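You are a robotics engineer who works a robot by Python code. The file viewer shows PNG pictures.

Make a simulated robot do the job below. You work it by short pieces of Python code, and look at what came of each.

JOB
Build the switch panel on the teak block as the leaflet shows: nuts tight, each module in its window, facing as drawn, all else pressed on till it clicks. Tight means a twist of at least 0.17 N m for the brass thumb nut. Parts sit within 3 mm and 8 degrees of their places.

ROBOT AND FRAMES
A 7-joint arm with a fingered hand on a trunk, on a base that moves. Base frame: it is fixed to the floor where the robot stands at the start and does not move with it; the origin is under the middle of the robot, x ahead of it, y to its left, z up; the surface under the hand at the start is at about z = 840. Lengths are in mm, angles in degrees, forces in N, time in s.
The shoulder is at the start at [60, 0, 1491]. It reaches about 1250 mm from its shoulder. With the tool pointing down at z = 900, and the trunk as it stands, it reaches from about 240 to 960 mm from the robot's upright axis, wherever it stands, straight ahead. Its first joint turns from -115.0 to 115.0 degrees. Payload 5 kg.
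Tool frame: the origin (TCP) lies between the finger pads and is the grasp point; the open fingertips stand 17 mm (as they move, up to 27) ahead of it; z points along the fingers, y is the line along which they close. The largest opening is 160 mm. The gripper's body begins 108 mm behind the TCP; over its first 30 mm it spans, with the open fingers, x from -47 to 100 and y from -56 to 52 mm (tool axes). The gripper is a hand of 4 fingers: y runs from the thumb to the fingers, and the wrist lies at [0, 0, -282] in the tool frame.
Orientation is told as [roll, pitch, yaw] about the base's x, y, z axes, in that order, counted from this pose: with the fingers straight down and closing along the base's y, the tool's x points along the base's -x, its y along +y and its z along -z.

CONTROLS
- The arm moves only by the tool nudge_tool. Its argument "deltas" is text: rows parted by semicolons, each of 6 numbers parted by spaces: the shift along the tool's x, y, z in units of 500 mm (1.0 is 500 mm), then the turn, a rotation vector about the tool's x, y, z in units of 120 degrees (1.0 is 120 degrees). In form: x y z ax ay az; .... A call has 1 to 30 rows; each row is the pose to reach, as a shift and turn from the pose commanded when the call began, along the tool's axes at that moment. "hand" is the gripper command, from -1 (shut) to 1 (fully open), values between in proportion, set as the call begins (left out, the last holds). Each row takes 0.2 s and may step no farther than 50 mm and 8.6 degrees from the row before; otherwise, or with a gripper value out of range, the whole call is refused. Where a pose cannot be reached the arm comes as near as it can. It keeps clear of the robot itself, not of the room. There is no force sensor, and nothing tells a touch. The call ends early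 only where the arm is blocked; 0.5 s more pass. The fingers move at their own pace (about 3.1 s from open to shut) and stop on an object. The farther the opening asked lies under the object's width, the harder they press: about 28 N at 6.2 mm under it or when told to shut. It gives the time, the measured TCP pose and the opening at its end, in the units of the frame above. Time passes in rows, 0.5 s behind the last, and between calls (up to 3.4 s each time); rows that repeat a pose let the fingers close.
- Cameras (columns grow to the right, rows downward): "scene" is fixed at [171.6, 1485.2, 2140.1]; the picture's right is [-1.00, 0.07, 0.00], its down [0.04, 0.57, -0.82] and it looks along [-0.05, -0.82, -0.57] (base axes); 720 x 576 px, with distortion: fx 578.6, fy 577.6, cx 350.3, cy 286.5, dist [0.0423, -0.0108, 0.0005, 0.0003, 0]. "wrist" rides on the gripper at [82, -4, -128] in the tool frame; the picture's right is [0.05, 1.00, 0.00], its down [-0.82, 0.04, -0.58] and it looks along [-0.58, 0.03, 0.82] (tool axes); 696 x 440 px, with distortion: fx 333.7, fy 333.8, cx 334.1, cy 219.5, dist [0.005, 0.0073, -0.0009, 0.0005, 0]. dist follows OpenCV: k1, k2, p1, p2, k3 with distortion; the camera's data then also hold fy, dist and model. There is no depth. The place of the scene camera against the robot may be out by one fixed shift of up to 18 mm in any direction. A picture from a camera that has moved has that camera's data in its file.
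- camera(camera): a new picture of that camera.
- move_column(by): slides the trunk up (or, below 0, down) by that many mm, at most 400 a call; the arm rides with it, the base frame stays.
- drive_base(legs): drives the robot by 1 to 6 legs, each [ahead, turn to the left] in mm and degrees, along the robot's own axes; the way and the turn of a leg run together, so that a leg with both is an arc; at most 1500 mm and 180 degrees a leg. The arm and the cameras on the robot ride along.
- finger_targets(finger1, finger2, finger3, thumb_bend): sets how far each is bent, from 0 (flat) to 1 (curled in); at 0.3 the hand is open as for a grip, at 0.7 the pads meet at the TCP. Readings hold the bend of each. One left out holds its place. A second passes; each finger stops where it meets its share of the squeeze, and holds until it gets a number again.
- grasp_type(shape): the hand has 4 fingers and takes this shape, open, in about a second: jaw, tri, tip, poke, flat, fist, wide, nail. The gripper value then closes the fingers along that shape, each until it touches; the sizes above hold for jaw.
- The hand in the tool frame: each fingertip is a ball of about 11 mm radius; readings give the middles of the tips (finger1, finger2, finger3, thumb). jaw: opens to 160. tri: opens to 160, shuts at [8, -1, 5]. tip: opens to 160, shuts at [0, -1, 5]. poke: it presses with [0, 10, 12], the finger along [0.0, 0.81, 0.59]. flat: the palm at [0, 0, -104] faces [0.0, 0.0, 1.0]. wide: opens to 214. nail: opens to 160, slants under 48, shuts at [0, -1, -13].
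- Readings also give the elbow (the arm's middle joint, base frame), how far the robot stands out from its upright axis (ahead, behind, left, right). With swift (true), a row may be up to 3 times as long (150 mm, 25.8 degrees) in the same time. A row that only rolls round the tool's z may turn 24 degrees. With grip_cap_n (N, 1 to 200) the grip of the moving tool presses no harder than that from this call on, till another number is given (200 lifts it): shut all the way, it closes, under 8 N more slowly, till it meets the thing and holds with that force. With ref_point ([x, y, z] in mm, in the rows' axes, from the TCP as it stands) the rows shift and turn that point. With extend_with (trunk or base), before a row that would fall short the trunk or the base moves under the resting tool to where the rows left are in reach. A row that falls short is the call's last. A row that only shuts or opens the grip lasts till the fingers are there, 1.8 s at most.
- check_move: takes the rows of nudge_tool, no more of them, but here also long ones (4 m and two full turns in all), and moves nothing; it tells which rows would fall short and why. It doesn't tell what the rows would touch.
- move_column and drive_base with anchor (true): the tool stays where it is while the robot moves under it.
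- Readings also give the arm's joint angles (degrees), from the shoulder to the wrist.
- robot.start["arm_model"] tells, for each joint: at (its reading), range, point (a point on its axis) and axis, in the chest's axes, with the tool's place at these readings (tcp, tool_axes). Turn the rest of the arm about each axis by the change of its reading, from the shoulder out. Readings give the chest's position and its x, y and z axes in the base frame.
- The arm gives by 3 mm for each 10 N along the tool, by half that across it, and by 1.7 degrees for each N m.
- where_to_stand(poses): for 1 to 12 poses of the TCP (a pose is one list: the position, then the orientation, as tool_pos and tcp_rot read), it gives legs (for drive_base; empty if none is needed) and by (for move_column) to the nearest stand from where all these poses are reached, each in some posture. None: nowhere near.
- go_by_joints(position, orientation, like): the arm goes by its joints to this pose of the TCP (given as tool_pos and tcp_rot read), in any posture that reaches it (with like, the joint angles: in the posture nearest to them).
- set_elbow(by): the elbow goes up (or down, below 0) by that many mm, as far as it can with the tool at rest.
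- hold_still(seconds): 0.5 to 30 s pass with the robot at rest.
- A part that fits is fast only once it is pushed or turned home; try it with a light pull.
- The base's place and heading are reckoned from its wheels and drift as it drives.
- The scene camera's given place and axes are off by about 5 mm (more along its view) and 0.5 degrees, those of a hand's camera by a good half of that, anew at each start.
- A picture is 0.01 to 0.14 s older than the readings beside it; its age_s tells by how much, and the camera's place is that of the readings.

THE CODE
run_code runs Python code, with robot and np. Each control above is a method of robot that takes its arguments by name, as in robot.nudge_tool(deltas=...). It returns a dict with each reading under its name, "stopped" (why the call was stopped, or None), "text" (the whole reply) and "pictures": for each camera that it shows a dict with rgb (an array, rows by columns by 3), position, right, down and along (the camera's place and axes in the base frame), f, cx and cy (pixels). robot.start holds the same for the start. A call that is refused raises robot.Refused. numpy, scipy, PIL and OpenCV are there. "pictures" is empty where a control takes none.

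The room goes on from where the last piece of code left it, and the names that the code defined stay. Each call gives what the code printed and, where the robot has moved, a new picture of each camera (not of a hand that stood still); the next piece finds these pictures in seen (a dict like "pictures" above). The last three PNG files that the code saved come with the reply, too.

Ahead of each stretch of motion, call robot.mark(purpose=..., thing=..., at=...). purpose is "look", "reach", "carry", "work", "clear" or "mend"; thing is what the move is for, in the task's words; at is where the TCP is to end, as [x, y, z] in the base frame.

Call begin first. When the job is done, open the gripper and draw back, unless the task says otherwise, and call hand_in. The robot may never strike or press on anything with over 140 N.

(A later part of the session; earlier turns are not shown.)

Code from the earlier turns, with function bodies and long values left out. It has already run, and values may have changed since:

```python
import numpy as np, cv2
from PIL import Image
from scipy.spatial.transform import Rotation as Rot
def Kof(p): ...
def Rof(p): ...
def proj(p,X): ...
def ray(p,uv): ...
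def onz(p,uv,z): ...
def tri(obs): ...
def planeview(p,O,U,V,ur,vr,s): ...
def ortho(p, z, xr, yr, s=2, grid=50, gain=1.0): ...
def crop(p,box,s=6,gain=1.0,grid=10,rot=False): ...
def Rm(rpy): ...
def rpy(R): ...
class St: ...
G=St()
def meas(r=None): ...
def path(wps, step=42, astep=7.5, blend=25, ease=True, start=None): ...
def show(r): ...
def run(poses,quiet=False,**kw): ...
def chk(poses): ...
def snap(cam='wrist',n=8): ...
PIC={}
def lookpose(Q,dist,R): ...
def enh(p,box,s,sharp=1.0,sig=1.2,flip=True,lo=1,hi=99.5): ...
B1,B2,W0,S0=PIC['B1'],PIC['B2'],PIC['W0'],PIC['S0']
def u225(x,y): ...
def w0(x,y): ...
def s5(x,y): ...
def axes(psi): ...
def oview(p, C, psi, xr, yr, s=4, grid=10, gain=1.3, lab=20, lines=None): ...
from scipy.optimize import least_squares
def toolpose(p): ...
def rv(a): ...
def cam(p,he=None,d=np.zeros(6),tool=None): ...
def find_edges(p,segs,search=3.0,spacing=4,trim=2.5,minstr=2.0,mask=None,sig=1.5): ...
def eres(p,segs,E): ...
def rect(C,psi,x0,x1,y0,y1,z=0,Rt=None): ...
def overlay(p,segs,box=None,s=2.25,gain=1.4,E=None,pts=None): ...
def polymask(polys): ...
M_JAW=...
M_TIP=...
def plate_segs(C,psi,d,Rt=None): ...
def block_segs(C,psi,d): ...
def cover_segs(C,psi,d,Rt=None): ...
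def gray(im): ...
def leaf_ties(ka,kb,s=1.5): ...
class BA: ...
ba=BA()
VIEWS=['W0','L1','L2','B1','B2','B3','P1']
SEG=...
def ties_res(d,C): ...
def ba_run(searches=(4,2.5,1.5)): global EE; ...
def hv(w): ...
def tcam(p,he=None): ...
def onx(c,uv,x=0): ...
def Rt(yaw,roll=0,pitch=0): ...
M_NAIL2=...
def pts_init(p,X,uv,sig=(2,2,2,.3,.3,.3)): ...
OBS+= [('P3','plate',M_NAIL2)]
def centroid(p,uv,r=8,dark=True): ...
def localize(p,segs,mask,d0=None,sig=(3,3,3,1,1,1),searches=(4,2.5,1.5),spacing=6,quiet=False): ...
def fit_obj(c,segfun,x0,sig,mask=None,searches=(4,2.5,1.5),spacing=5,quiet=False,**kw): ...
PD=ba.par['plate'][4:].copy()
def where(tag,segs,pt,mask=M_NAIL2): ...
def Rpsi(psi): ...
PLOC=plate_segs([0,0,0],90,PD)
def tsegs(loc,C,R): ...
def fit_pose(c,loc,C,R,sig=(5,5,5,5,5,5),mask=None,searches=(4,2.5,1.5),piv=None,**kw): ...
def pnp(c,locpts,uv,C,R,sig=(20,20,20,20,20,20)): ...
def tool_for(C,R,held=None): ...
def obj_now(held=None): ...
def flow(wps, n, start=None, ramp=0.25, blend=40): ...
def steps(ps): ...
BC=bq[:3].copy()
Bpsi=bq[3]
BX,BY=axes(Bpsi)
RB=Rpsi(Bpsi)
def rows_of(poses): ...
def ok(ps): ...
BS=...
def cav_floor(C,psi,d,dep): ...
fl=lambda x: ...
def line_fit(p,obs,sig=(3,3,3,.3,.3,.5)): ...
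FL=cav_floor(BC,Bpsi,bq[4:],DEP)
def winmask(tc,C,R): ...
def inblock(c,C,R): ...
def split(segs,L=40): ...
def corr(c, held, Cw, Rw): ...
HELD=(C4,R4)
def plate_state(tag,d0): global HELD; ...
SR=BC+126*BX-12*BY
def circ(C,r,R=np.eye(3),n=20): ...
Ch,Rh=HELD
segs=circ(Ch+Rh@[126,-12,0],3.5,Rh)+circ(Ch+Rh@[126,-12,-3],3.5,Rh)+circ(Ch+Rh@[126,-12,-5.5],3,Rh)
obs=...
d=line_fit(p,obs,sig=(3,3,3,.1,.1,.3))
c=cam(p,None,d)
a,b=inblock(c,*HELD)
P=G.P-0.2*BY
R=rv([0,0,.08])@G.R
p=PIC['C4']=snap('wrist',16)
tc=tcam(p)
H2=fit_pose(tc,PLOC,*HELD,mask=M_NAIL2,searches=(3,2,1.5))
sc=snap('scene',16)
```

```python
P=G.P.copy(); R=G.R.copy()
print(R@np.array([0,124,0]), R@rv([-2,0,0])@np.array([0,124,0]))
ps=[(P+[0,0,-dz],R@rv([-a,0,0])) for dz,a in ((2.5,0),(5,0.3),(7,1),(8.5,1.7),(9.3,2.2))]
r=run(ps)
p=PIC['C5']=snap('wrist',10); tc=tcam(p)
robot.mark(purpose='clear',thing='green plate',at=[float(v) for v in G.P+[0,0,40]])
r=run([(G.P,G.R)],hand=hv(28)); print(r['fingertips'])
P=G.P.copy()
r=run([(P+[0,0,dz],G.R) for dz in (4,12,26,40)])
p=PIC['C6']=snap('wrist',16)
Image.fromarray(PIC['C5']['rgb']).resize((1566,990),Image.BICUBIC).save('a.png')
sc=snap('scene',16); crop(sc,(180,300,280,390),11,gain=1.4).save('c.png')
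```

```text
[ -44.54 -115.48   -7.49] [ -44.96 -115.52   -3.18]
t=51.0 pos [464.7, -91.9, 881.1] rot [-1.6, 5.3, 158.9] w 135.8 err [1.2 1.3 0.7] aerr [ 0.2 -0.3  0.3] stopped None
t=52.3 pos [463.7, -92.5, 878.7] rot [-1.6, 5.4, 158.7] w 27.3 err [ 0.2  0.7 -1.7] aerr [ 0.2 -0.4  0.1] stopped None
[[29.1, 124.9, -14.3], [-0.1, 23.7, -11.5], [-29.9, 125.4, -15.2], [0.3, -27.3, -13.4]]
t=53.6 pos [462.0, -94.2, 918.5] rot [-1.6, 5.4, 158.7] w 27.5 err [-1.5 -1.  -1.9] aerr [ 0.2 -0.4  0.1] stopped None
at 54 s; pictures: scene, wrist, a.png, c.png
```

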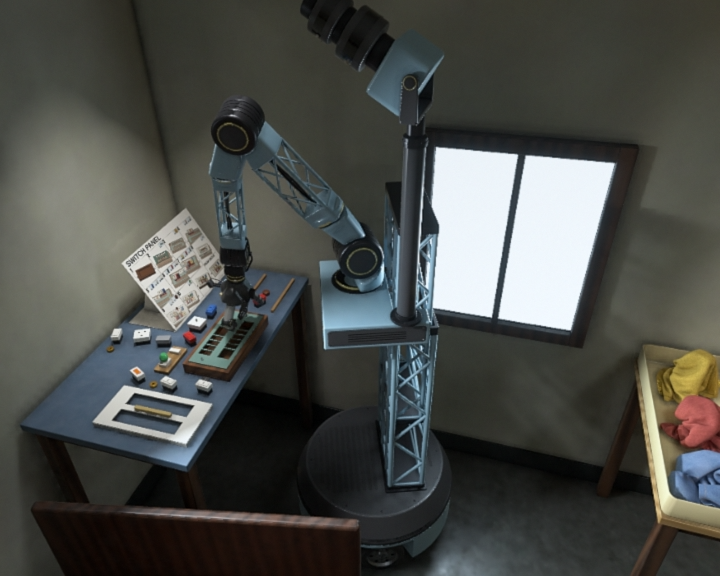

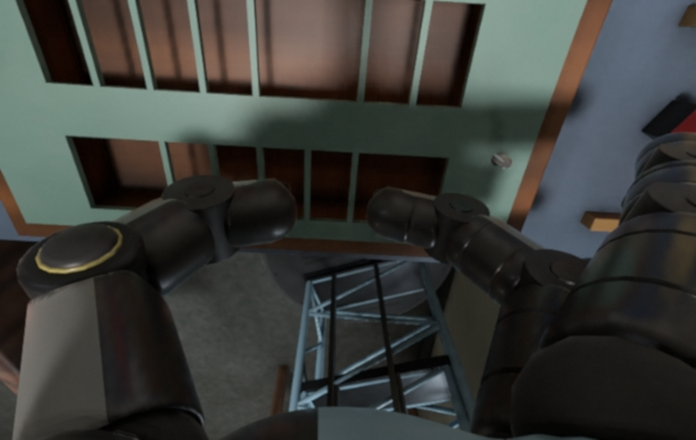

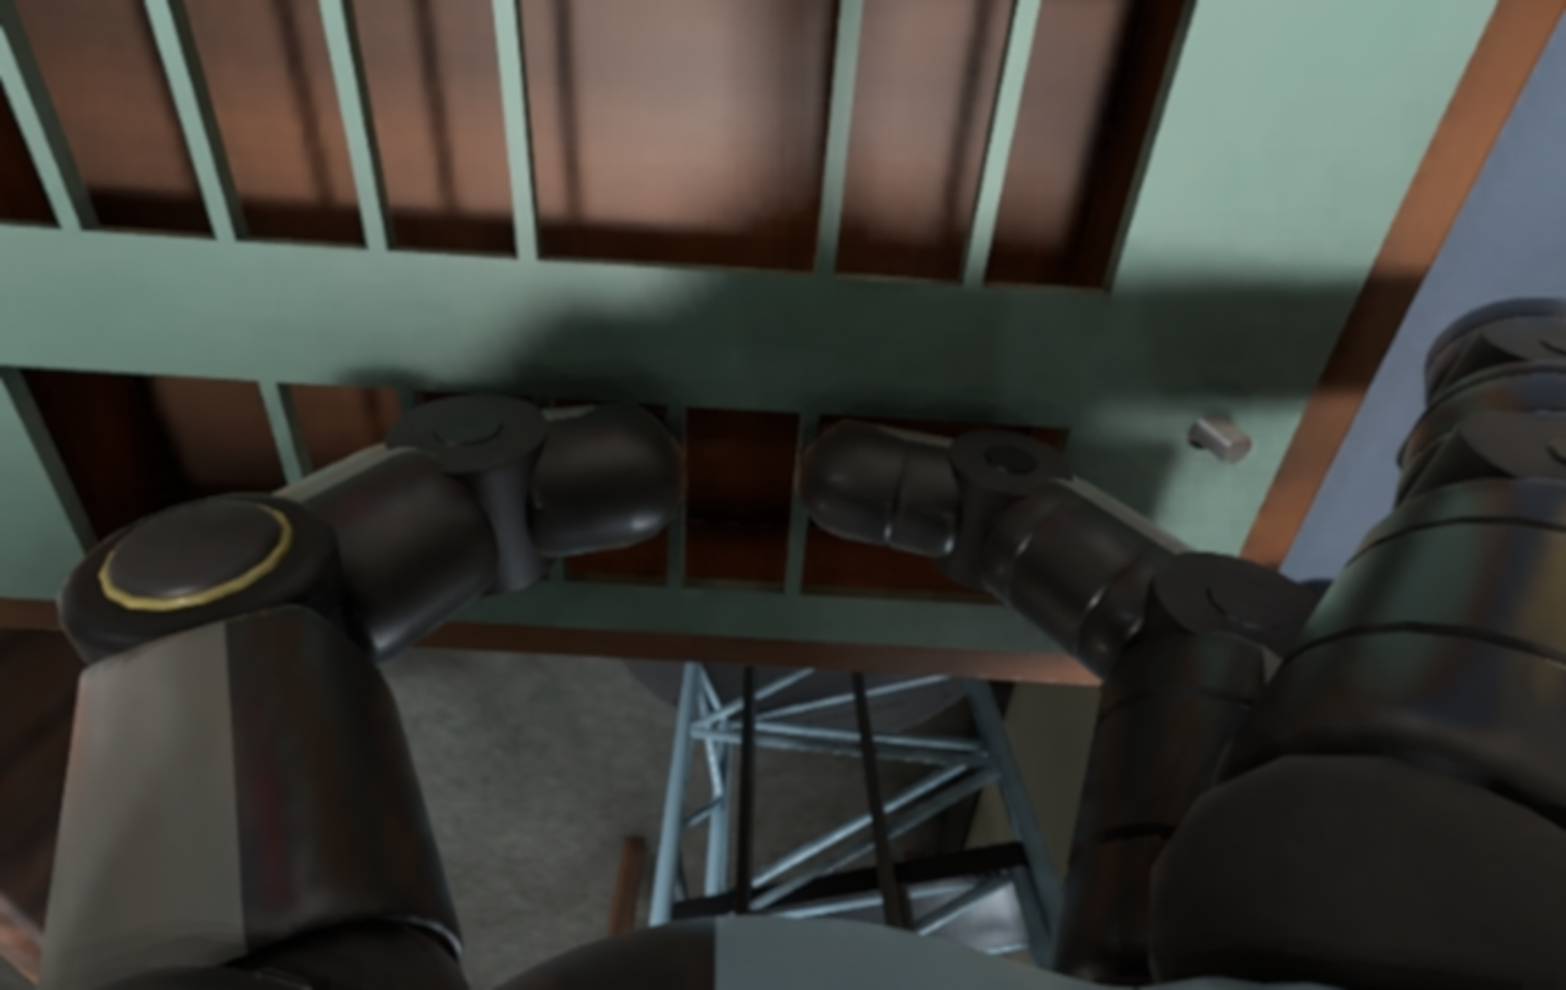

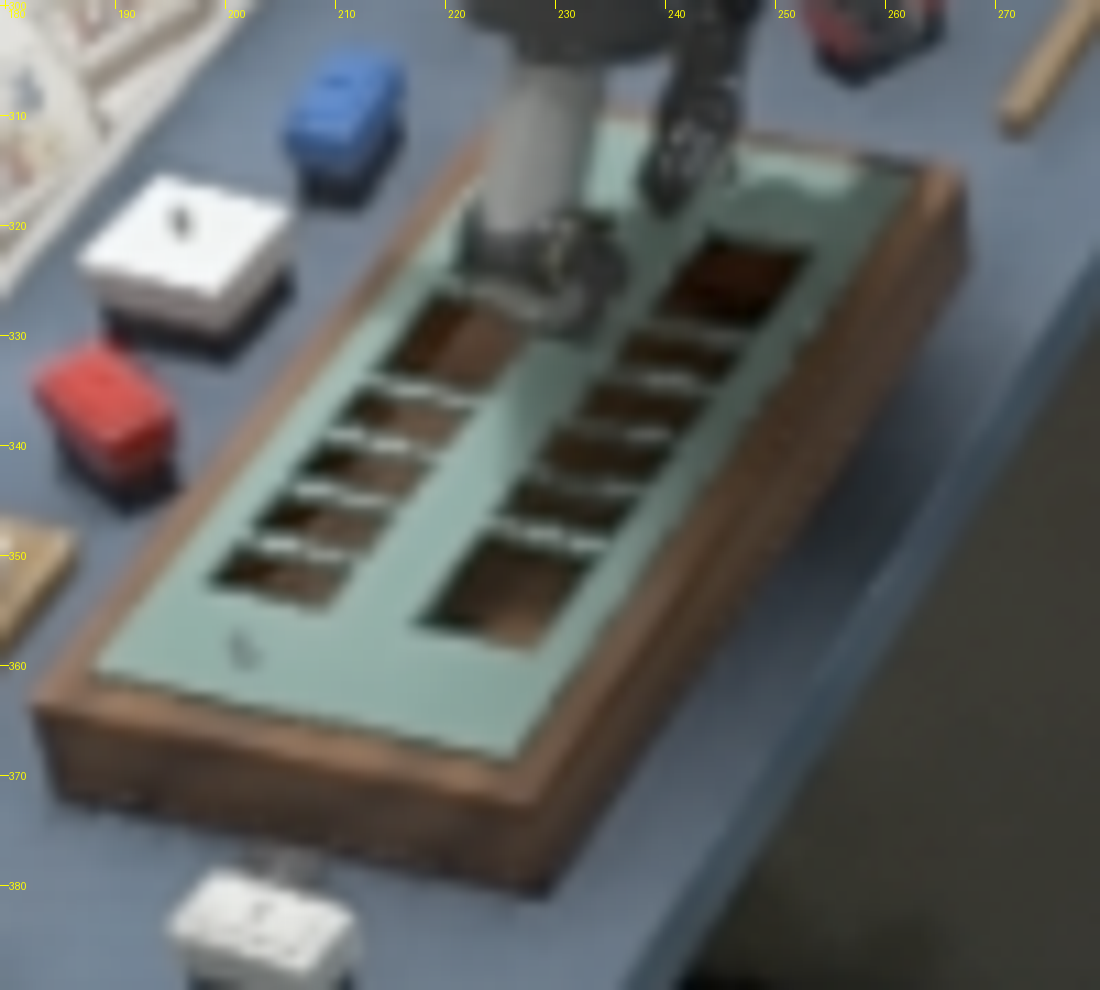

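```python
SEG['block']=lambda q:split(block_segs(q[:3],q[3],q[4:]),45)
for v in VIEWS: ba.sig[v]=np.array([.8,.8,.8,.12,.12,.12])
PLB=lambda q,d:plate_segs(q[:3]+[0,0,3],q[3],d)
def split(segs,L=40,n=None):
    out=[]
    for a,b in segs:
        k=n or max(int(np.ceil(np.linalg.norm(b-a)/L)),1)
        out+=[(a+(b-a)*i/k,a+(b-a)*(i+1)/k) for i in range(k)]
    return out
SEG['block']=lambda q:split(block_segs(q[:3],q[3],q[4:]),n=4)
SEG['blockout']=lambda q:split(block_segs(q[:3],q[3],q[4:])[:4],n=4)
p=PIC['C6']
PSB=plate_segs(BC+[0,0,3],Bpsi,PD)
d=pts_init(p,[BC+[0,0,3]+RB@np.array(v) for v in [(100.3,12.7,0),(-100.3,-12.7,0),(100.3,-12.7,0),(-100.3,12.7,0)]],[(461,107),(65,136),(447,158),(46,82)],sig=(4,4,4,.3,.3,.3))
c=localize(p,PSB,M_NAIL2,d0=d,searches=(2,1.5))
VIEWS.append('C6'); ba.add('C6',np.zeros(6),[.8,.8,.8,.12,.12,.12]); ba.par['C6']=c['d']
ba.add('plon',[0,0,0],[.4,.4,.15])
def models(d):
    b=d['block']; X,Y=axes(b[3])
    return {'block':SEG['block'](b),'blockout':SEG['blockout'](b),'plate':SEG['plate'](d['plate']),'cover':SEG['cover'](d['cover']),'plon':plate_segs(b[:3]+d['plon'][0]*X+d['plon'][1]*Y+[0,0,3],b[3]+d['plon'][2],d['plate'][4:])}
OBS+=[('C6','plon',M_NAIL2),('C6','blockout',M_NAIL2)]
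def ba_run(searches=(4,2.5,1.5)):
    global EE
    for se in searches:
        C={v:cam(PIC[v],ba.par['he'],ba.par[v]) for v in VIEWS}; S=models(ba.par)
        EE=[find_edges(C[v],S[m],search=se if m[:2]!='pl' else min(se,2),mask=mk,spacing=7) for v,m,mk in OBS]
        def fun(d):
            C={v:cam(PIC[v],d['he'],d[v]) for v in VIEWS}; S=models(d)
            return np.concatenate([eres(C[v],S[m],E)/.6 for (v,m,mk),E in zip(OBS,EE)]+[ties_res(d,C)])
        ba.solve(fun)
    C={v:cam(PIC[v],ba.par['he'],ba.par[v]) for v in VIEWS}; S=models(ba.par)
    for (v,m,mk),E in zip(OBS,EE): print(v,m,len(E),'%.2f'%np.median(np.abs(eres(C[v],S[m],E))),end=' | ')
    print('ties',np.median(np.abs(ties_res(ba.par,C)))*.3)
    for k in ba.par: print(k,ba.par[k],'+-',ba.sd[k])
    return C
CV=ba_run((4,2.5,1.5))
for v in VIEWS: print(v,'true-cmd',CV[v]['T'][0]-PIC[v]['cmd'][0],Rot.from_matrix(CV[v]['T'][1]@PIC[v]['cmd'][1].T).as_rotvec(degrees=True))
crop(CV['P1'],(400,95,660,205),6,gain=1.8).save('a.png')
crop(CV['B2'],(140,185,500,270),4.3,gain=1.8).save('b.png')
crop(CV['B1'],(85,0,275,280),4.5,gain=1.8).save('c.png')
```

```text
localize d [-1.18 -0.53 -1.66 -0.05 -0.09 -0.07] n 492 med 0.13 sd [0.04 0.03 0.04 0.02 0.04 0.02]
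W0 block 107 0.11 | B1 block 230 0.18 | B2 block 133 0.21 | B3 block 133 0.24 | P1 plate 411 0.10 | B2 plate 34 0.08 | B3 plate 36 0.10 | P1 cover 80 0.32 | B2 cover 227 0.30 | B3 cover 227 0.25 | P2 plate 427 0.09 | P2 cover 26 0.16 | P3 plate 442 0.09 | C6 plon 422 0.12 | C6 blockout 55 0.12 | ties 0.06783458870786774
he [-4.22  0.44  0.66 -0.24  0.22 -0.18] +- [0.38 0.39 2.5  0.05 0.05 0.08]
W0 [-0.21  0.24 -0.36 -0.    0.06  0.02] +- [0.58 0.51 0.53 0.06 0.08 0.06]
L1 [-0.32  0.48 -0.29 -0.03  0.07 -0.  ] +- [0.51 0.5  0.42 0.08 0.1  0.06]
L2 [ 1.1   0.14  0.82 -0.02 -0.03  0.07] +- [0.5  0.45 0.42 0.09 0.1  0.07]
B1 [ 0.7  -0.52  0.34  0.08 -0.06 -0.08] +- [0.44 0.42 0.32 0.07 0.08 0.05]
B2 [-1.24 -0.08  0.43 -0.05  0.   -0.13] +- [0.37 0.35 0.31 0.06 0.06 0.05]
B3 [ 0.06  0.42  0.78  0.07 -0.09 -0.03] +- [0.37 0.35 0.31 0.06 0.06 0.05]
P1 [ 0.91 -0.63  0.31 -0.04  0.12  0.09] +- [0.43 0.4  0.36 0.06 0.07 0.06]
block [498.38 -64.26 879.22 -21.03 309.11 161.58 215.56 121.96] +- [0.39 0.39 2.54 0.08 0.41 0.27 0.3  0.21]
plate [910.5   94.17 841.97 161.19 285.22 136.77  25.57   3.24  12.81  55.51] +- [0.58 0.57 2.52 0.09 0.39 0.2  0.04 0.02 0.03 0.09]
cover [687.33 236.39 855.22  69.58 305.61 156.53 205.85  11.53  57.39] +- [0.58 0.61 2.52 0.09 0.46 0.3  0.38 0.12 0.14]
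leaf [ 1.86 -0.16 -0.  ] +- [1.67 0.2  0.27]
P2 [-0.05  0.36 -1.   -0.08  0.01  0.1 ] +- [0.46 0.45 0.35 0.06 0.07 0.06]
P3 [-0.45 -0.46 -1.58 -0.02 -0.09  0.  ] +- [0.61 0.59 0.36 0.05 0.07 0.06]
C6 [-0.5   0.06  0.56 -0.07 -0.02 -0.04] +- [0.57 0.57 0.4  0.05 0.07 0.08]
plon [-0.42 -0.88  0.02] +- [0.12 0.15 0.07]
W0 true-cmd [0.69 0.25 0.54] [-0.02  0.08 -0.07]
L1 true-cmd [ 0.65 -0.31 -0.97] [ 0.33 -0.11 -0.12]
L2 true-cmd [0.52 0.11 0.81] [ 0.24 -0.17 -0.07]
B1 true-cmd [ 0.26 -0.22 -0.69] [ 0.22 -0.14  0.03]
B2 true-cmd [-1.78  0.48 -0.52] [-0.09  0.26 -0.03]
B3 true-cmd [-0.36 -0.23  0.42] [ 0.05 -0.03  0.11]
P1 true-cmd [ 2.62  0.98 -0.32] [-0.1   0.32  0.01]
P2 true-cmd [ 0.5   1.12 -0.06] [-0.17 -0.29  0.06]
P3 true-cmd [ 0.56  1.03 -0.31] [ 0.15 -0.34  0.01]
C6 true-cmd [-1.    0.83 -0.55] [ 0.1  -0.33  0.09]
at 54 s; pictures: a.png, b.png, c.png
```

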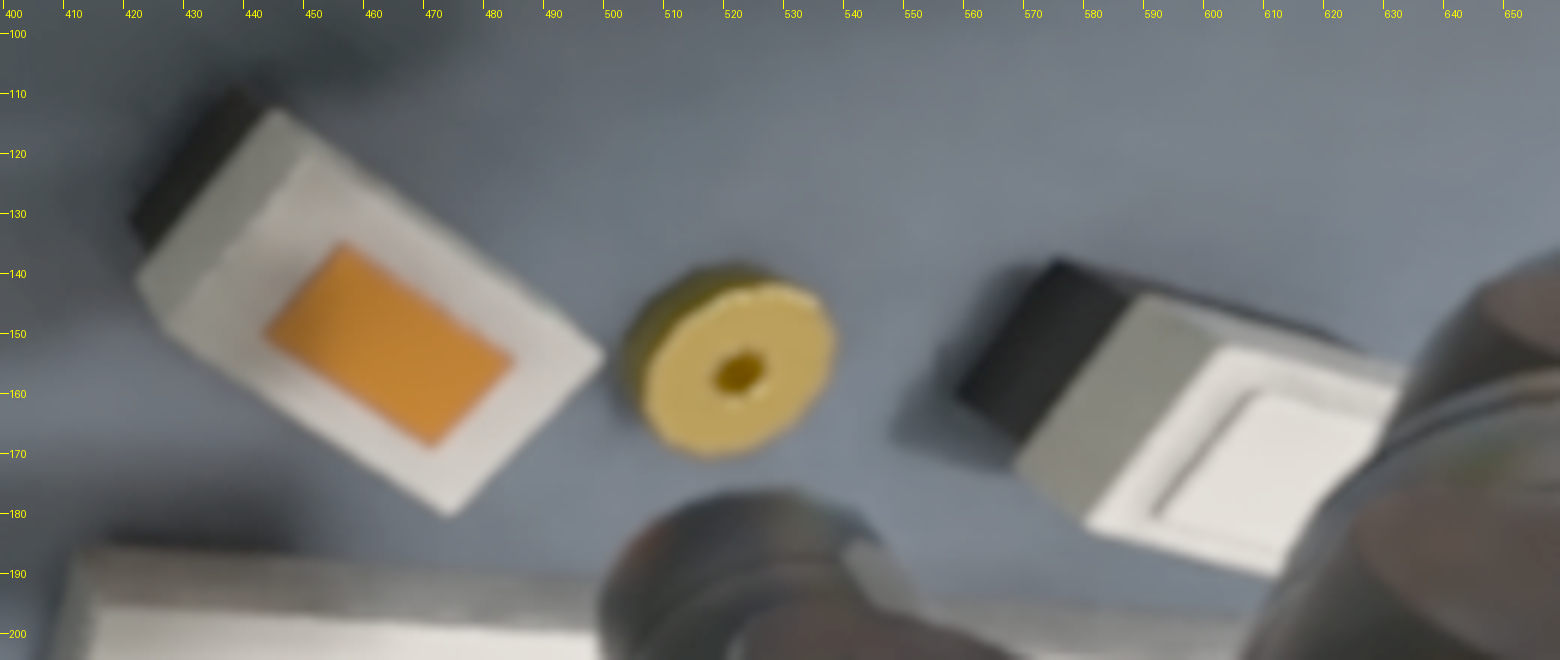

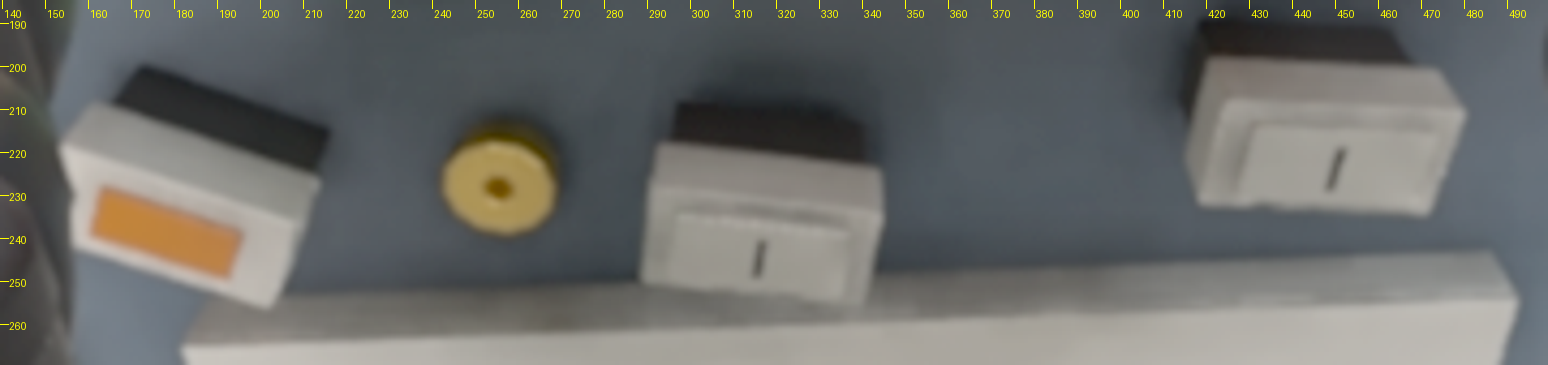

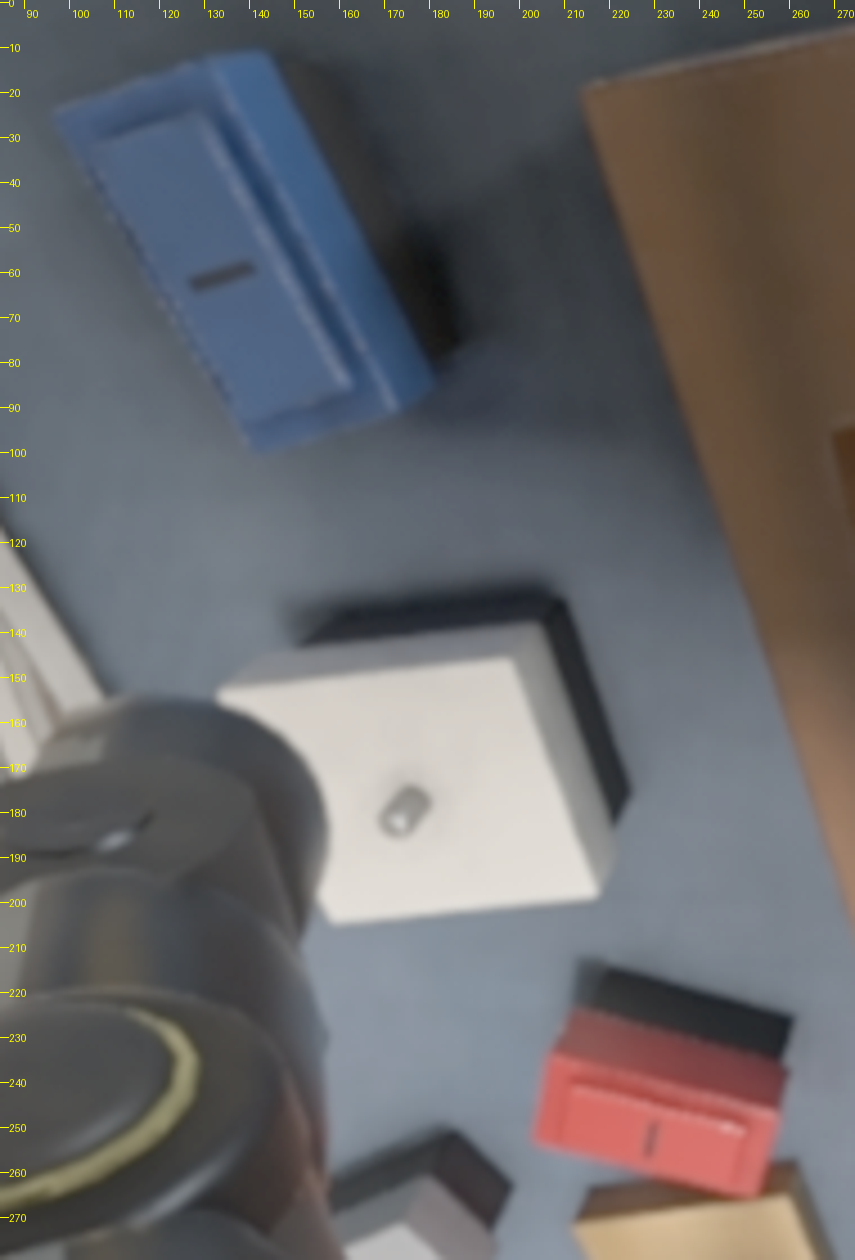

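```python
ba.p0['plate'][6]=25.5; ba.sig['plate'][6]=.005
CV=ba_run((1.5,)); HE=ba.par['he'].copy()
bq=ba.par['block']; BC=bq[:3].copy(); Bpsi=bq[3]; BX,BY=axes(Bpsi); RB=Rpsi(Bpsi); PD=ba.par['plate'][4:].copy(); PLOC=plate_segs([0,0,0],90,PD)
ZT=ba.par['plate'][2]-3
def box_edges(C,R,h):
    out=[]
    for ax in range(3):
        a,b=[i for i in range(3) if i!=ax]
        for sa in(-1,1):
            for sb in(-1,1):
                v=np.zeros(3); v[a]=sa*h[a]; v[b]=sb*h[b]; e=np.zeros(3); e[ax]=h[ax]
                out.append((C+R@(v-e),C+R@(v+e)))
    return out
def hidden(o,X,boxes,eps=.12):
    hid=np.zeros(len(X),bool)
    for C,R,h in boxes:
        h=np.array(h)-eps; a=R.T@(o-C); d=(X-o)@R
        with np.errstate(divide='ignore',invalid='ignore'):
            t1=(-h-a)/d; t2=(h-a)/d
        tn=np.minimum(t1,t2).max(1); tf=np.maximum(t1,t2).min(1)
        hid|=(tn<tf)&(tn<1)&(tf>0)
    return hid
def vis(c,segs,E,boxes):
    if len(E)==0: return E
    S=np.array(segs); i=E[:,0].astype(int); X=S[i,0]+E[:,1:2]*(S[i,1]-S[i,0])
    return E[~hidden(np.array(c['position']),X,boxes)]
def vsegs(c,segs,boxes,n=10):
    s=split(segs,n=n); m=np.array([(a+b)/2 for a,b in s]); h=hidden(np.array(c['position']),m,boxes)
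    return [x for x,k in zip(s,h) if not k]
def mod_boxes(C,R,dm,rocker=True):
    # C = middle of the head's top; dm = W,L,head h,body w,body l,body h,rocker w,l,h
    W,L,h,w,l,b,rw,rl,rh=dm
    B=[(C+R@[0,0,-h/2],R,(W/2,L/2,h/2)),(C+R@[0,0,-h-b/2],R,(w/2,l/2,b/2))]
    if rocker: B.append((C+R@[0,0,rh/2],R,(rw/2,rl/2,rh/2)))
    return B
def mod_segs(B):
    s=box_edges(*B[0])+[e for i,e in enumerate(box_edges(*B[1])) if i not in(1,3,5,7)]
    if len(B)>2: s+=[e for i,e in enumerate(box_edges(*B[2])) if i in(1,3,5,7)]
    return s
def fit_multi(items,x0,sig,searches=(4,2.5,1.5),spacing=3,quiet=False,**kw):
    # items: list of (cam, mask, fun(x)->(segs,boxes))
    x0=np.array(x0,float); x=x0.copy()
    for se in searches:
        Es=[]
        for c,m,f in items:
            s,b=f(x); Es.append(vis(c,s,find_edges(c,s,search=se,mask=m,spacing=spacing,**kw),b))
        def F(x):
            r=np.concatenate([eres(c,f(x)[0],E) for (c,m,f),E in zip(items,Es)])/.4
            return np.concatenate([np.sign(r)*np.sqrt(2*np.log1p(r*r/2)),(x-x0)/np.array(sig)])
        o=least_squares(F,x); x=o.x
    G.E=Es; G.sd=np.sqrt(np.diag(np.linalg.inv(o.jac.T@o.jac))); G.cost=o.cost
    G.med=[round(float(np.median(np.abs(eres(c,f(x)[0],E)))),2) if len(E) else None for (c,m,f),E in zip(items,Es)]
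    if not quiet: print('fit',x,'n',[len(E) for E in Es],'med',G.med,'sd',G.sd)
    return x
def corners(c,uv,z):
    w=onz(c,uv,z); C=w.mean(0); a=(w[1]-w[0]+w[2]-w[3])/2; b=(w[3]-w[0]+w[2]-w[1])/2
    if np.linalg.norm(a)<np.linalg.norm(b): a,b=b,a
    return C,np.degrees(np.arctan2(a[1],a[0])),np.linalg.norm(a),np.linalg.norm(b)
ZM=875.5
init={'orange':corners(CV['P1'],[(450,120),(500,153.5),(474,180.5),(426.5,149)],ZM),
'w2':corners(CV['B2'],[(290.5,227),(345,234),(340.5,255),(288.5,250)],ZM),
'w1':corners(CV['B2'],[(423.5,207.5),(480.5,211),(472,234.5),(418,231.5)],ZM),
'blue':corners(CV['B1'],[(130,13),(172,91),(141,101),(96,25)],ZM),
'red1':corners(CV['B1'],[(207,233),(258,246),(253,265.5),(202.5,252.5)],ZM)}
for k,v in init.items(): print(k,v)
names=list(init)
seenin={'orange':['P1','B2','B3','B1'],'w2':['P1','B2','B3','B1'],'w1':['B2','B3','B1'],'blue':['B1','W0'],'red1':['B1']}
MK={'W0':M_JAW,'B1':M_JAW,'L1':M_JAW,'L2':M_JAW,'B2':M_TIP,'B3':M_TIP,'P1':M_TIP}
def mk(i,k):
    def f(x):
        B=mod_boxes(np.array([x[10+3*i],x[11+3*i],x[0]]),Rpsi(x[12+3*i]),x[1:10],k!='orange'); return mod_segs(B),B
    return f
items=[(CV[v],MK[v],mk(i,k)) for i,k in enumerate(names) for v in seenin[k]]
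x0=[ZM,25,46,14,21.5,41.5,22,17,36,3]+sum([[init[k][0][0],init[k][0][1],init[k][1]] for k in names],[])
x=fit_multi(items,x0,[3]*len(x0),searches=(3,2,1.5)); XM=x
for nm,v,box,s_ in (('a.png','P1',(400,95,660,205),6),('b.png','B2',(140,185,500,270),4.3),('c.png','B1',(85,0,275,280),4.5)):
    overlay(CV[v],sum([vsegs(CV[v],*mk(i,k)(x)) for i,k in enumerate(names)],[]),box=box,s=s_,gain=1.8).save(nm)
```

```text
W0 block 107 0.08 | B1 block 230 0.17 | B2 block 133 0.19 | B3 block 133 0.24 | P1 plate 411 0.10 | B2 plate 34 0.08 | B3 plate 36 0.09 | P1 cover 80 0.30 | B2 cover 227 0.29 | B3 cover 227 0.25 | P2 plate 427 0.09 | P2 cover 26 0.13 | P3 plate 442 0.09 | C6 plon 422 0.12 | C6 blockout 55 0.12 | ties 0.06800252495247605
he [-4.17  0.51  0.7  -0.24  0.22 -0.17] +- [0.38 0.39 2.5  0.05 0.05 0.08]
W0 [ 0.13  0.61 -0.54 -0.01  0.05  0.  ] +- [0.56 0.48 0.52 0.06 0.08 0.06]
L1 [-0.23  0.8  -0.15 -0.03  0.06 -0.01] +- [0.51 0.47 0.42 0.08 0.1  0.06]
L2 [ 1.15  0.11  1.01 -0.02 -0.03  0.06] +- [0.5  0.45 0.42 0.09 0.1  0.07]
B1 [ 1.01 -0.43  0.43  0.07 -0.08 -0.09] +- [0.39 0.41 0.32 0.07 0.08 0.05]
B2 [-1.05 -0.15  0.42 -0.07  0.01 -0.12] +- [0.36 0.35 0.31 0.06 0.06 0.05]
B3 [ 0.24  0.36  0.76  0.06 -0.08 -0.02] +- [0.36 0.35 0.31 0.06 0.06 0.05]
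P1 [ 0.63 -0.66  0.14 -0.04  0.13  0.11] +- [0.41 0.4  0.36 0.06 0.07 0.06]
block [498.6  -64.34 879.55 -21.03 308.41 161.33 215.23 121.78] +- [0.38 0.38 2.53 0.08 0.25 0.21 0.22 0.17]
plate [909.86  93.74 842.39 161.2  284.44 136.41  25.5    3.23  12.77  55.36] +- [0.47 0.53 2.51 0.09 0.11 0.09 0.   0.02 0.02 0.05]
cover [687.17 235.7  855.54  69.58 305.01 156.14 205.45  11.55  57.24] +- [0.56 0.51 2.51 0.09 0.37 0.24 0.34 0.12 0.13]
leaf [ 2.3  -0.16  0.01] +- [1.66 0.2  0.27]
P2 [-0.55  0.13 -1.01 -0.08  0.02  0.12] +- [0.39 0.44 0.35 0.06 0.07 0.06]
P3 [-0.88 -0.97 -1.52 -0.03 -0.1   0.02] +- [0.55 0.51 0.36 0.05 0.07 0.06]
C6 [-0.44  0.19  0.47 -0.06 -0.   -0.06] +- [0.57 0.57 0.4  0.05 0.07 0.08]
plon [-0.37 -0.93 -0.  ] +- [0.12 0.15 0.07]
orange (array([769.05,  70.4 , 875.5 ]), np.float64(131.98835709200216), np.float64(45.94145358285751), np.float64(24.0839830622015))
w2 (array([660.71, 120.63, 875.5 ]), np.float64(148.7081845304065), np.float64(46.34027815824142), np.float64(24.537103767892372))
w1 (array([550.81, 144.11, 875.5 ]), np.float64(152.83698291508534), np.float64(46.86172935608321), np.float64(24.111185971502525))
blue (array([ 576.52, -245.71,  875.5 ]), np.float64(74.24794597738443), np.float64(45.187426778825184), np.float64(23.301477060490463))
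red1 (array([629.69, -95.8 , 875.5 ]), np.float64(129.45362543917426), np.float64(45.638020769469215), np.float64(24.48783183113752))
fit [ 874.     24.93   46.29   14.83   20.69   41.36   19.96   18.45   35.19    3.61  768.17   71.34  131.56  661.46  121.94  148.79  550.43  145.37  153.73
  576.56 -245.75   74.39  631.4   -94.68  129.46] n [111, 87, 88, 57, 105, 109, 118, 65, 143, 142, 75, 177, 73, 114] med [0.19, 0.2, 0.13, 0.55, 0.3, 0.23, 0.17, 0.39, 0.22, 0.18, 0.33, 0.36, 0.28, 0.17] sd [0.05 0.04 0.05 0.06 0.12 0.1  0.11 0.07 0.11 0.05 0.04 0.04 0.12 0.04 0.05 0.12 0.04 0.05 0.14 0.04 0.04 0.13 0.08 0.07 0.26]
at 54 s; pictures: a.png, b.png, c.png
```

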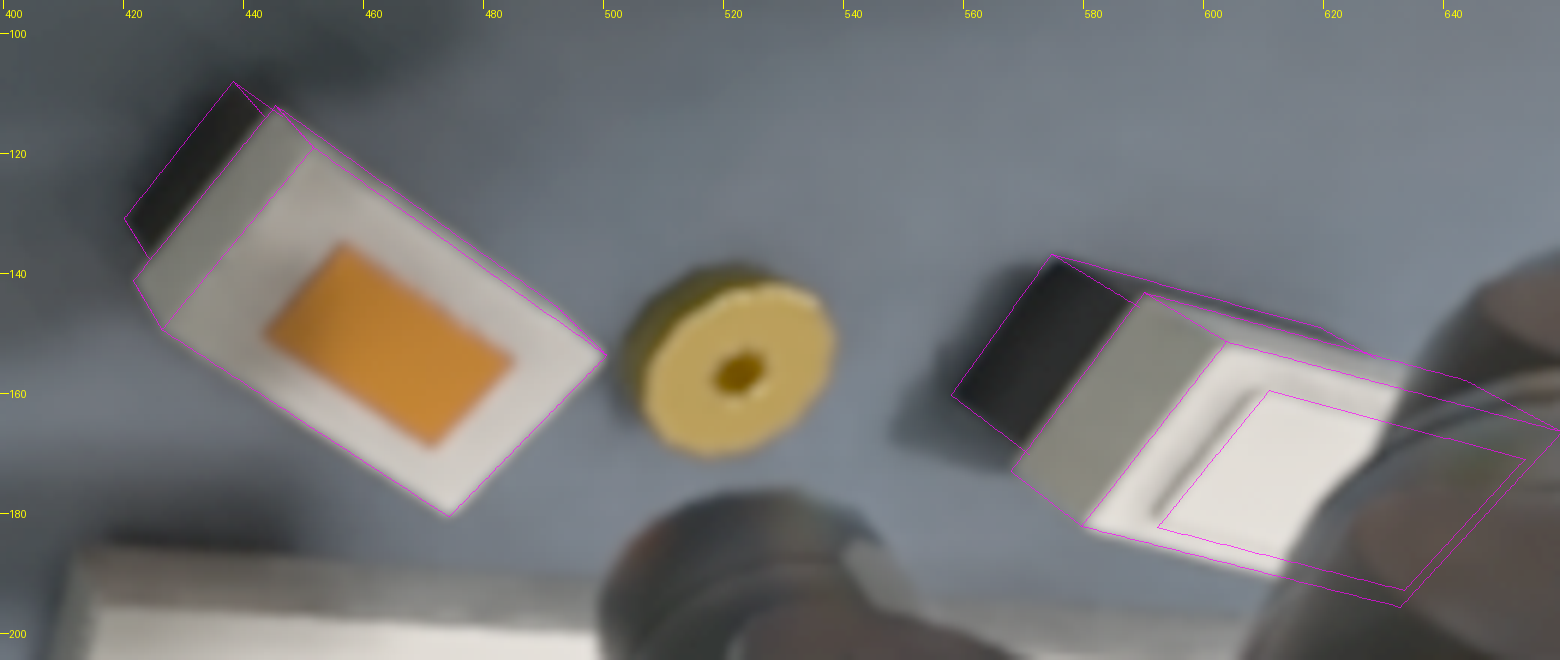

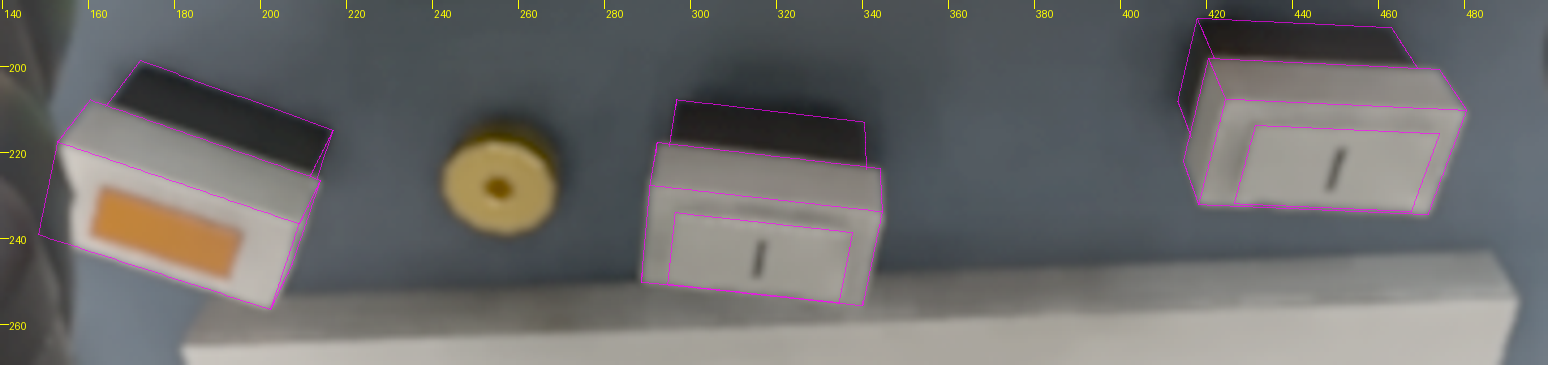

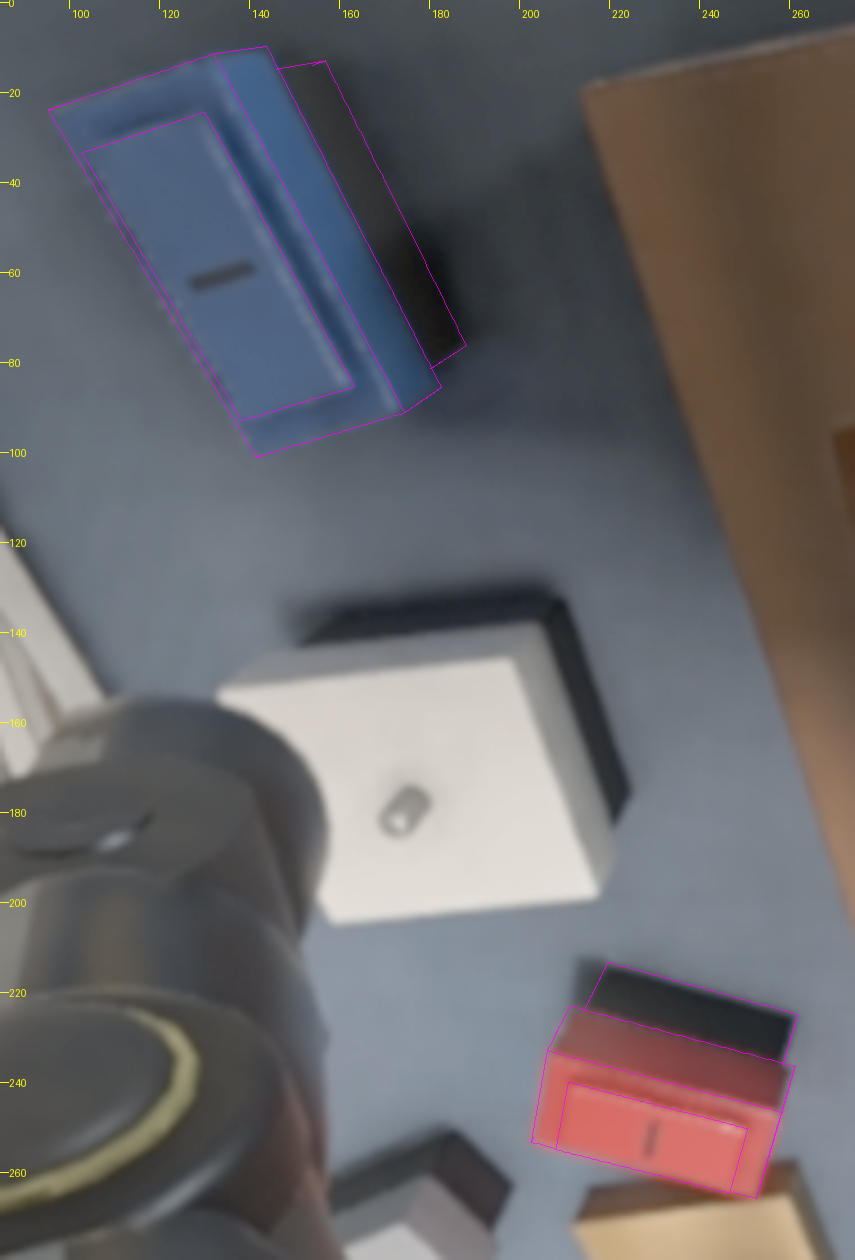

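```python
DM=np.array([24.7,46.1,14.9,20.8,41.3,20,18.2,35.3,3.4]); DM2=DM+[25.5,0,0,25.5,0,0,0,0,0]; ZM=874.2
PART={k:np.array([XM[10+3*i],XM[11+3*i],XM[12+3*i]]) for i,k in enumerate(names)}
def cyl_segs(c,C,r,h,R=np.eye(3),n=12,top=True):
    # top ring, the visible half of the bottom ring; C = middle of the top
    s=circ(C,r,R,n) if top else []
    o=np.array(c['position']); Cb=C-h*R[:,2]
    for a,b in circ(Cb,r,R,n):
        m=(a+b)/2
        if (m-Cb)@(o-m)/np.linalg.norm(m-Cb)/np.linalg.norm(o-m)>.08: s.append((a,b))
    return s
def fit_circ(items,x0,sig,searches=(3,2,1.5),quiet=False):
    return fit_multi(items,x0,sig,searches,quiet=quiet,trim=.8,spacing=2)
its=[(CV[v],MK[v],lambda x:(circ(x[:3],x[3],n=12),[])) for v in ('P1','B2','B3','B1')]
x=fit_circ(its,[716,102,848,11],[3,3,3,3]); NUT1=x.copy()
I=Image.new('RGB',(1500,1000))
for i,(v,b) in enumerate([('P1',(495,130,545,180)),('B2',(230,200,280,250)),('B1',(260,330,310,380))]):
    I.paste(overlay(CV[v],circ(x[:3],x[3])+circ(np.array([x[0],x[1],ZT]),x[3]),box=b,s=10,gain=1.8),(500*i,0))
I.paste(crop(PIC['P3'],(0,170,70,240),7,gain=1.8),(0,500)); I.paste(crop(PIC['W0'],(445,285,495,335),10,gain=1.5),(500,500)); I.paste(crop(PIC['S0'],(95,335,125,365),16,gain=1.5),(1000,500))
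I.save('a.png')
CV['C1']=cam(PIC['C1'])
S1=snap('scene',16)
# scene camera correction from block, cover
def scam(p,d):
    q=dict(p); q['position']=np.array(p['position'])+d[:3]; q['right'],q['down'],q['along']=(rv(d[3:])@Rof(p).T).T; return q
S=models(ba.par); SS=S['block']+S['cover']+S['plate'][:4]
d=np.array([13,-24,0,0,0,0.])
for se in (4,2.5,1.5):
    E=find_edges(scam(S0,d),SS,search=se,spacing=3,trim=1.5)
    def F(d):
        r=eres(scam(S0,d),SS,E)/.4; return np.concatenate([np.sign(r)*np.sqrt(2*np.log1p(r*r/2)),d/[15,15,15,.5,.5,.5]])
    d=least_squares(F,d).x
DS=d; print(DS,len(E),np.median(np.abs(eres(scam(S0,d),SS,E))))
SC=scam(S0,DS)
oview(SC,[BC[0],BC[1],ZM],Bpsi,(-420,540),(-120,450),1.6,grid=20,lab=40,gain=1.2).save('b.png')
oview(CV['W0'],[BC[0],BC[1],ZM],Bpsi,(-160,480),(-60,450),2.4,grid=20,lab=40,gain=1.2).save('c.png')
print(RB.T@(NUT1[:3]-BC))
```

```text
fit [716.48 102.88 848.09  11.96] n [44, 32, 32, 24] med [0.17, 0.26, 0.19, 0.59] sd [0.06 0.08 0.11 0.04]
[ 4.69 -4.76  2.5  -0.09 -0.64 -0.41] 382 0.14237478116622693
[-234.28  143.34  -31.45]
at 54 s; pictures: a.png, b.png, c.png
```

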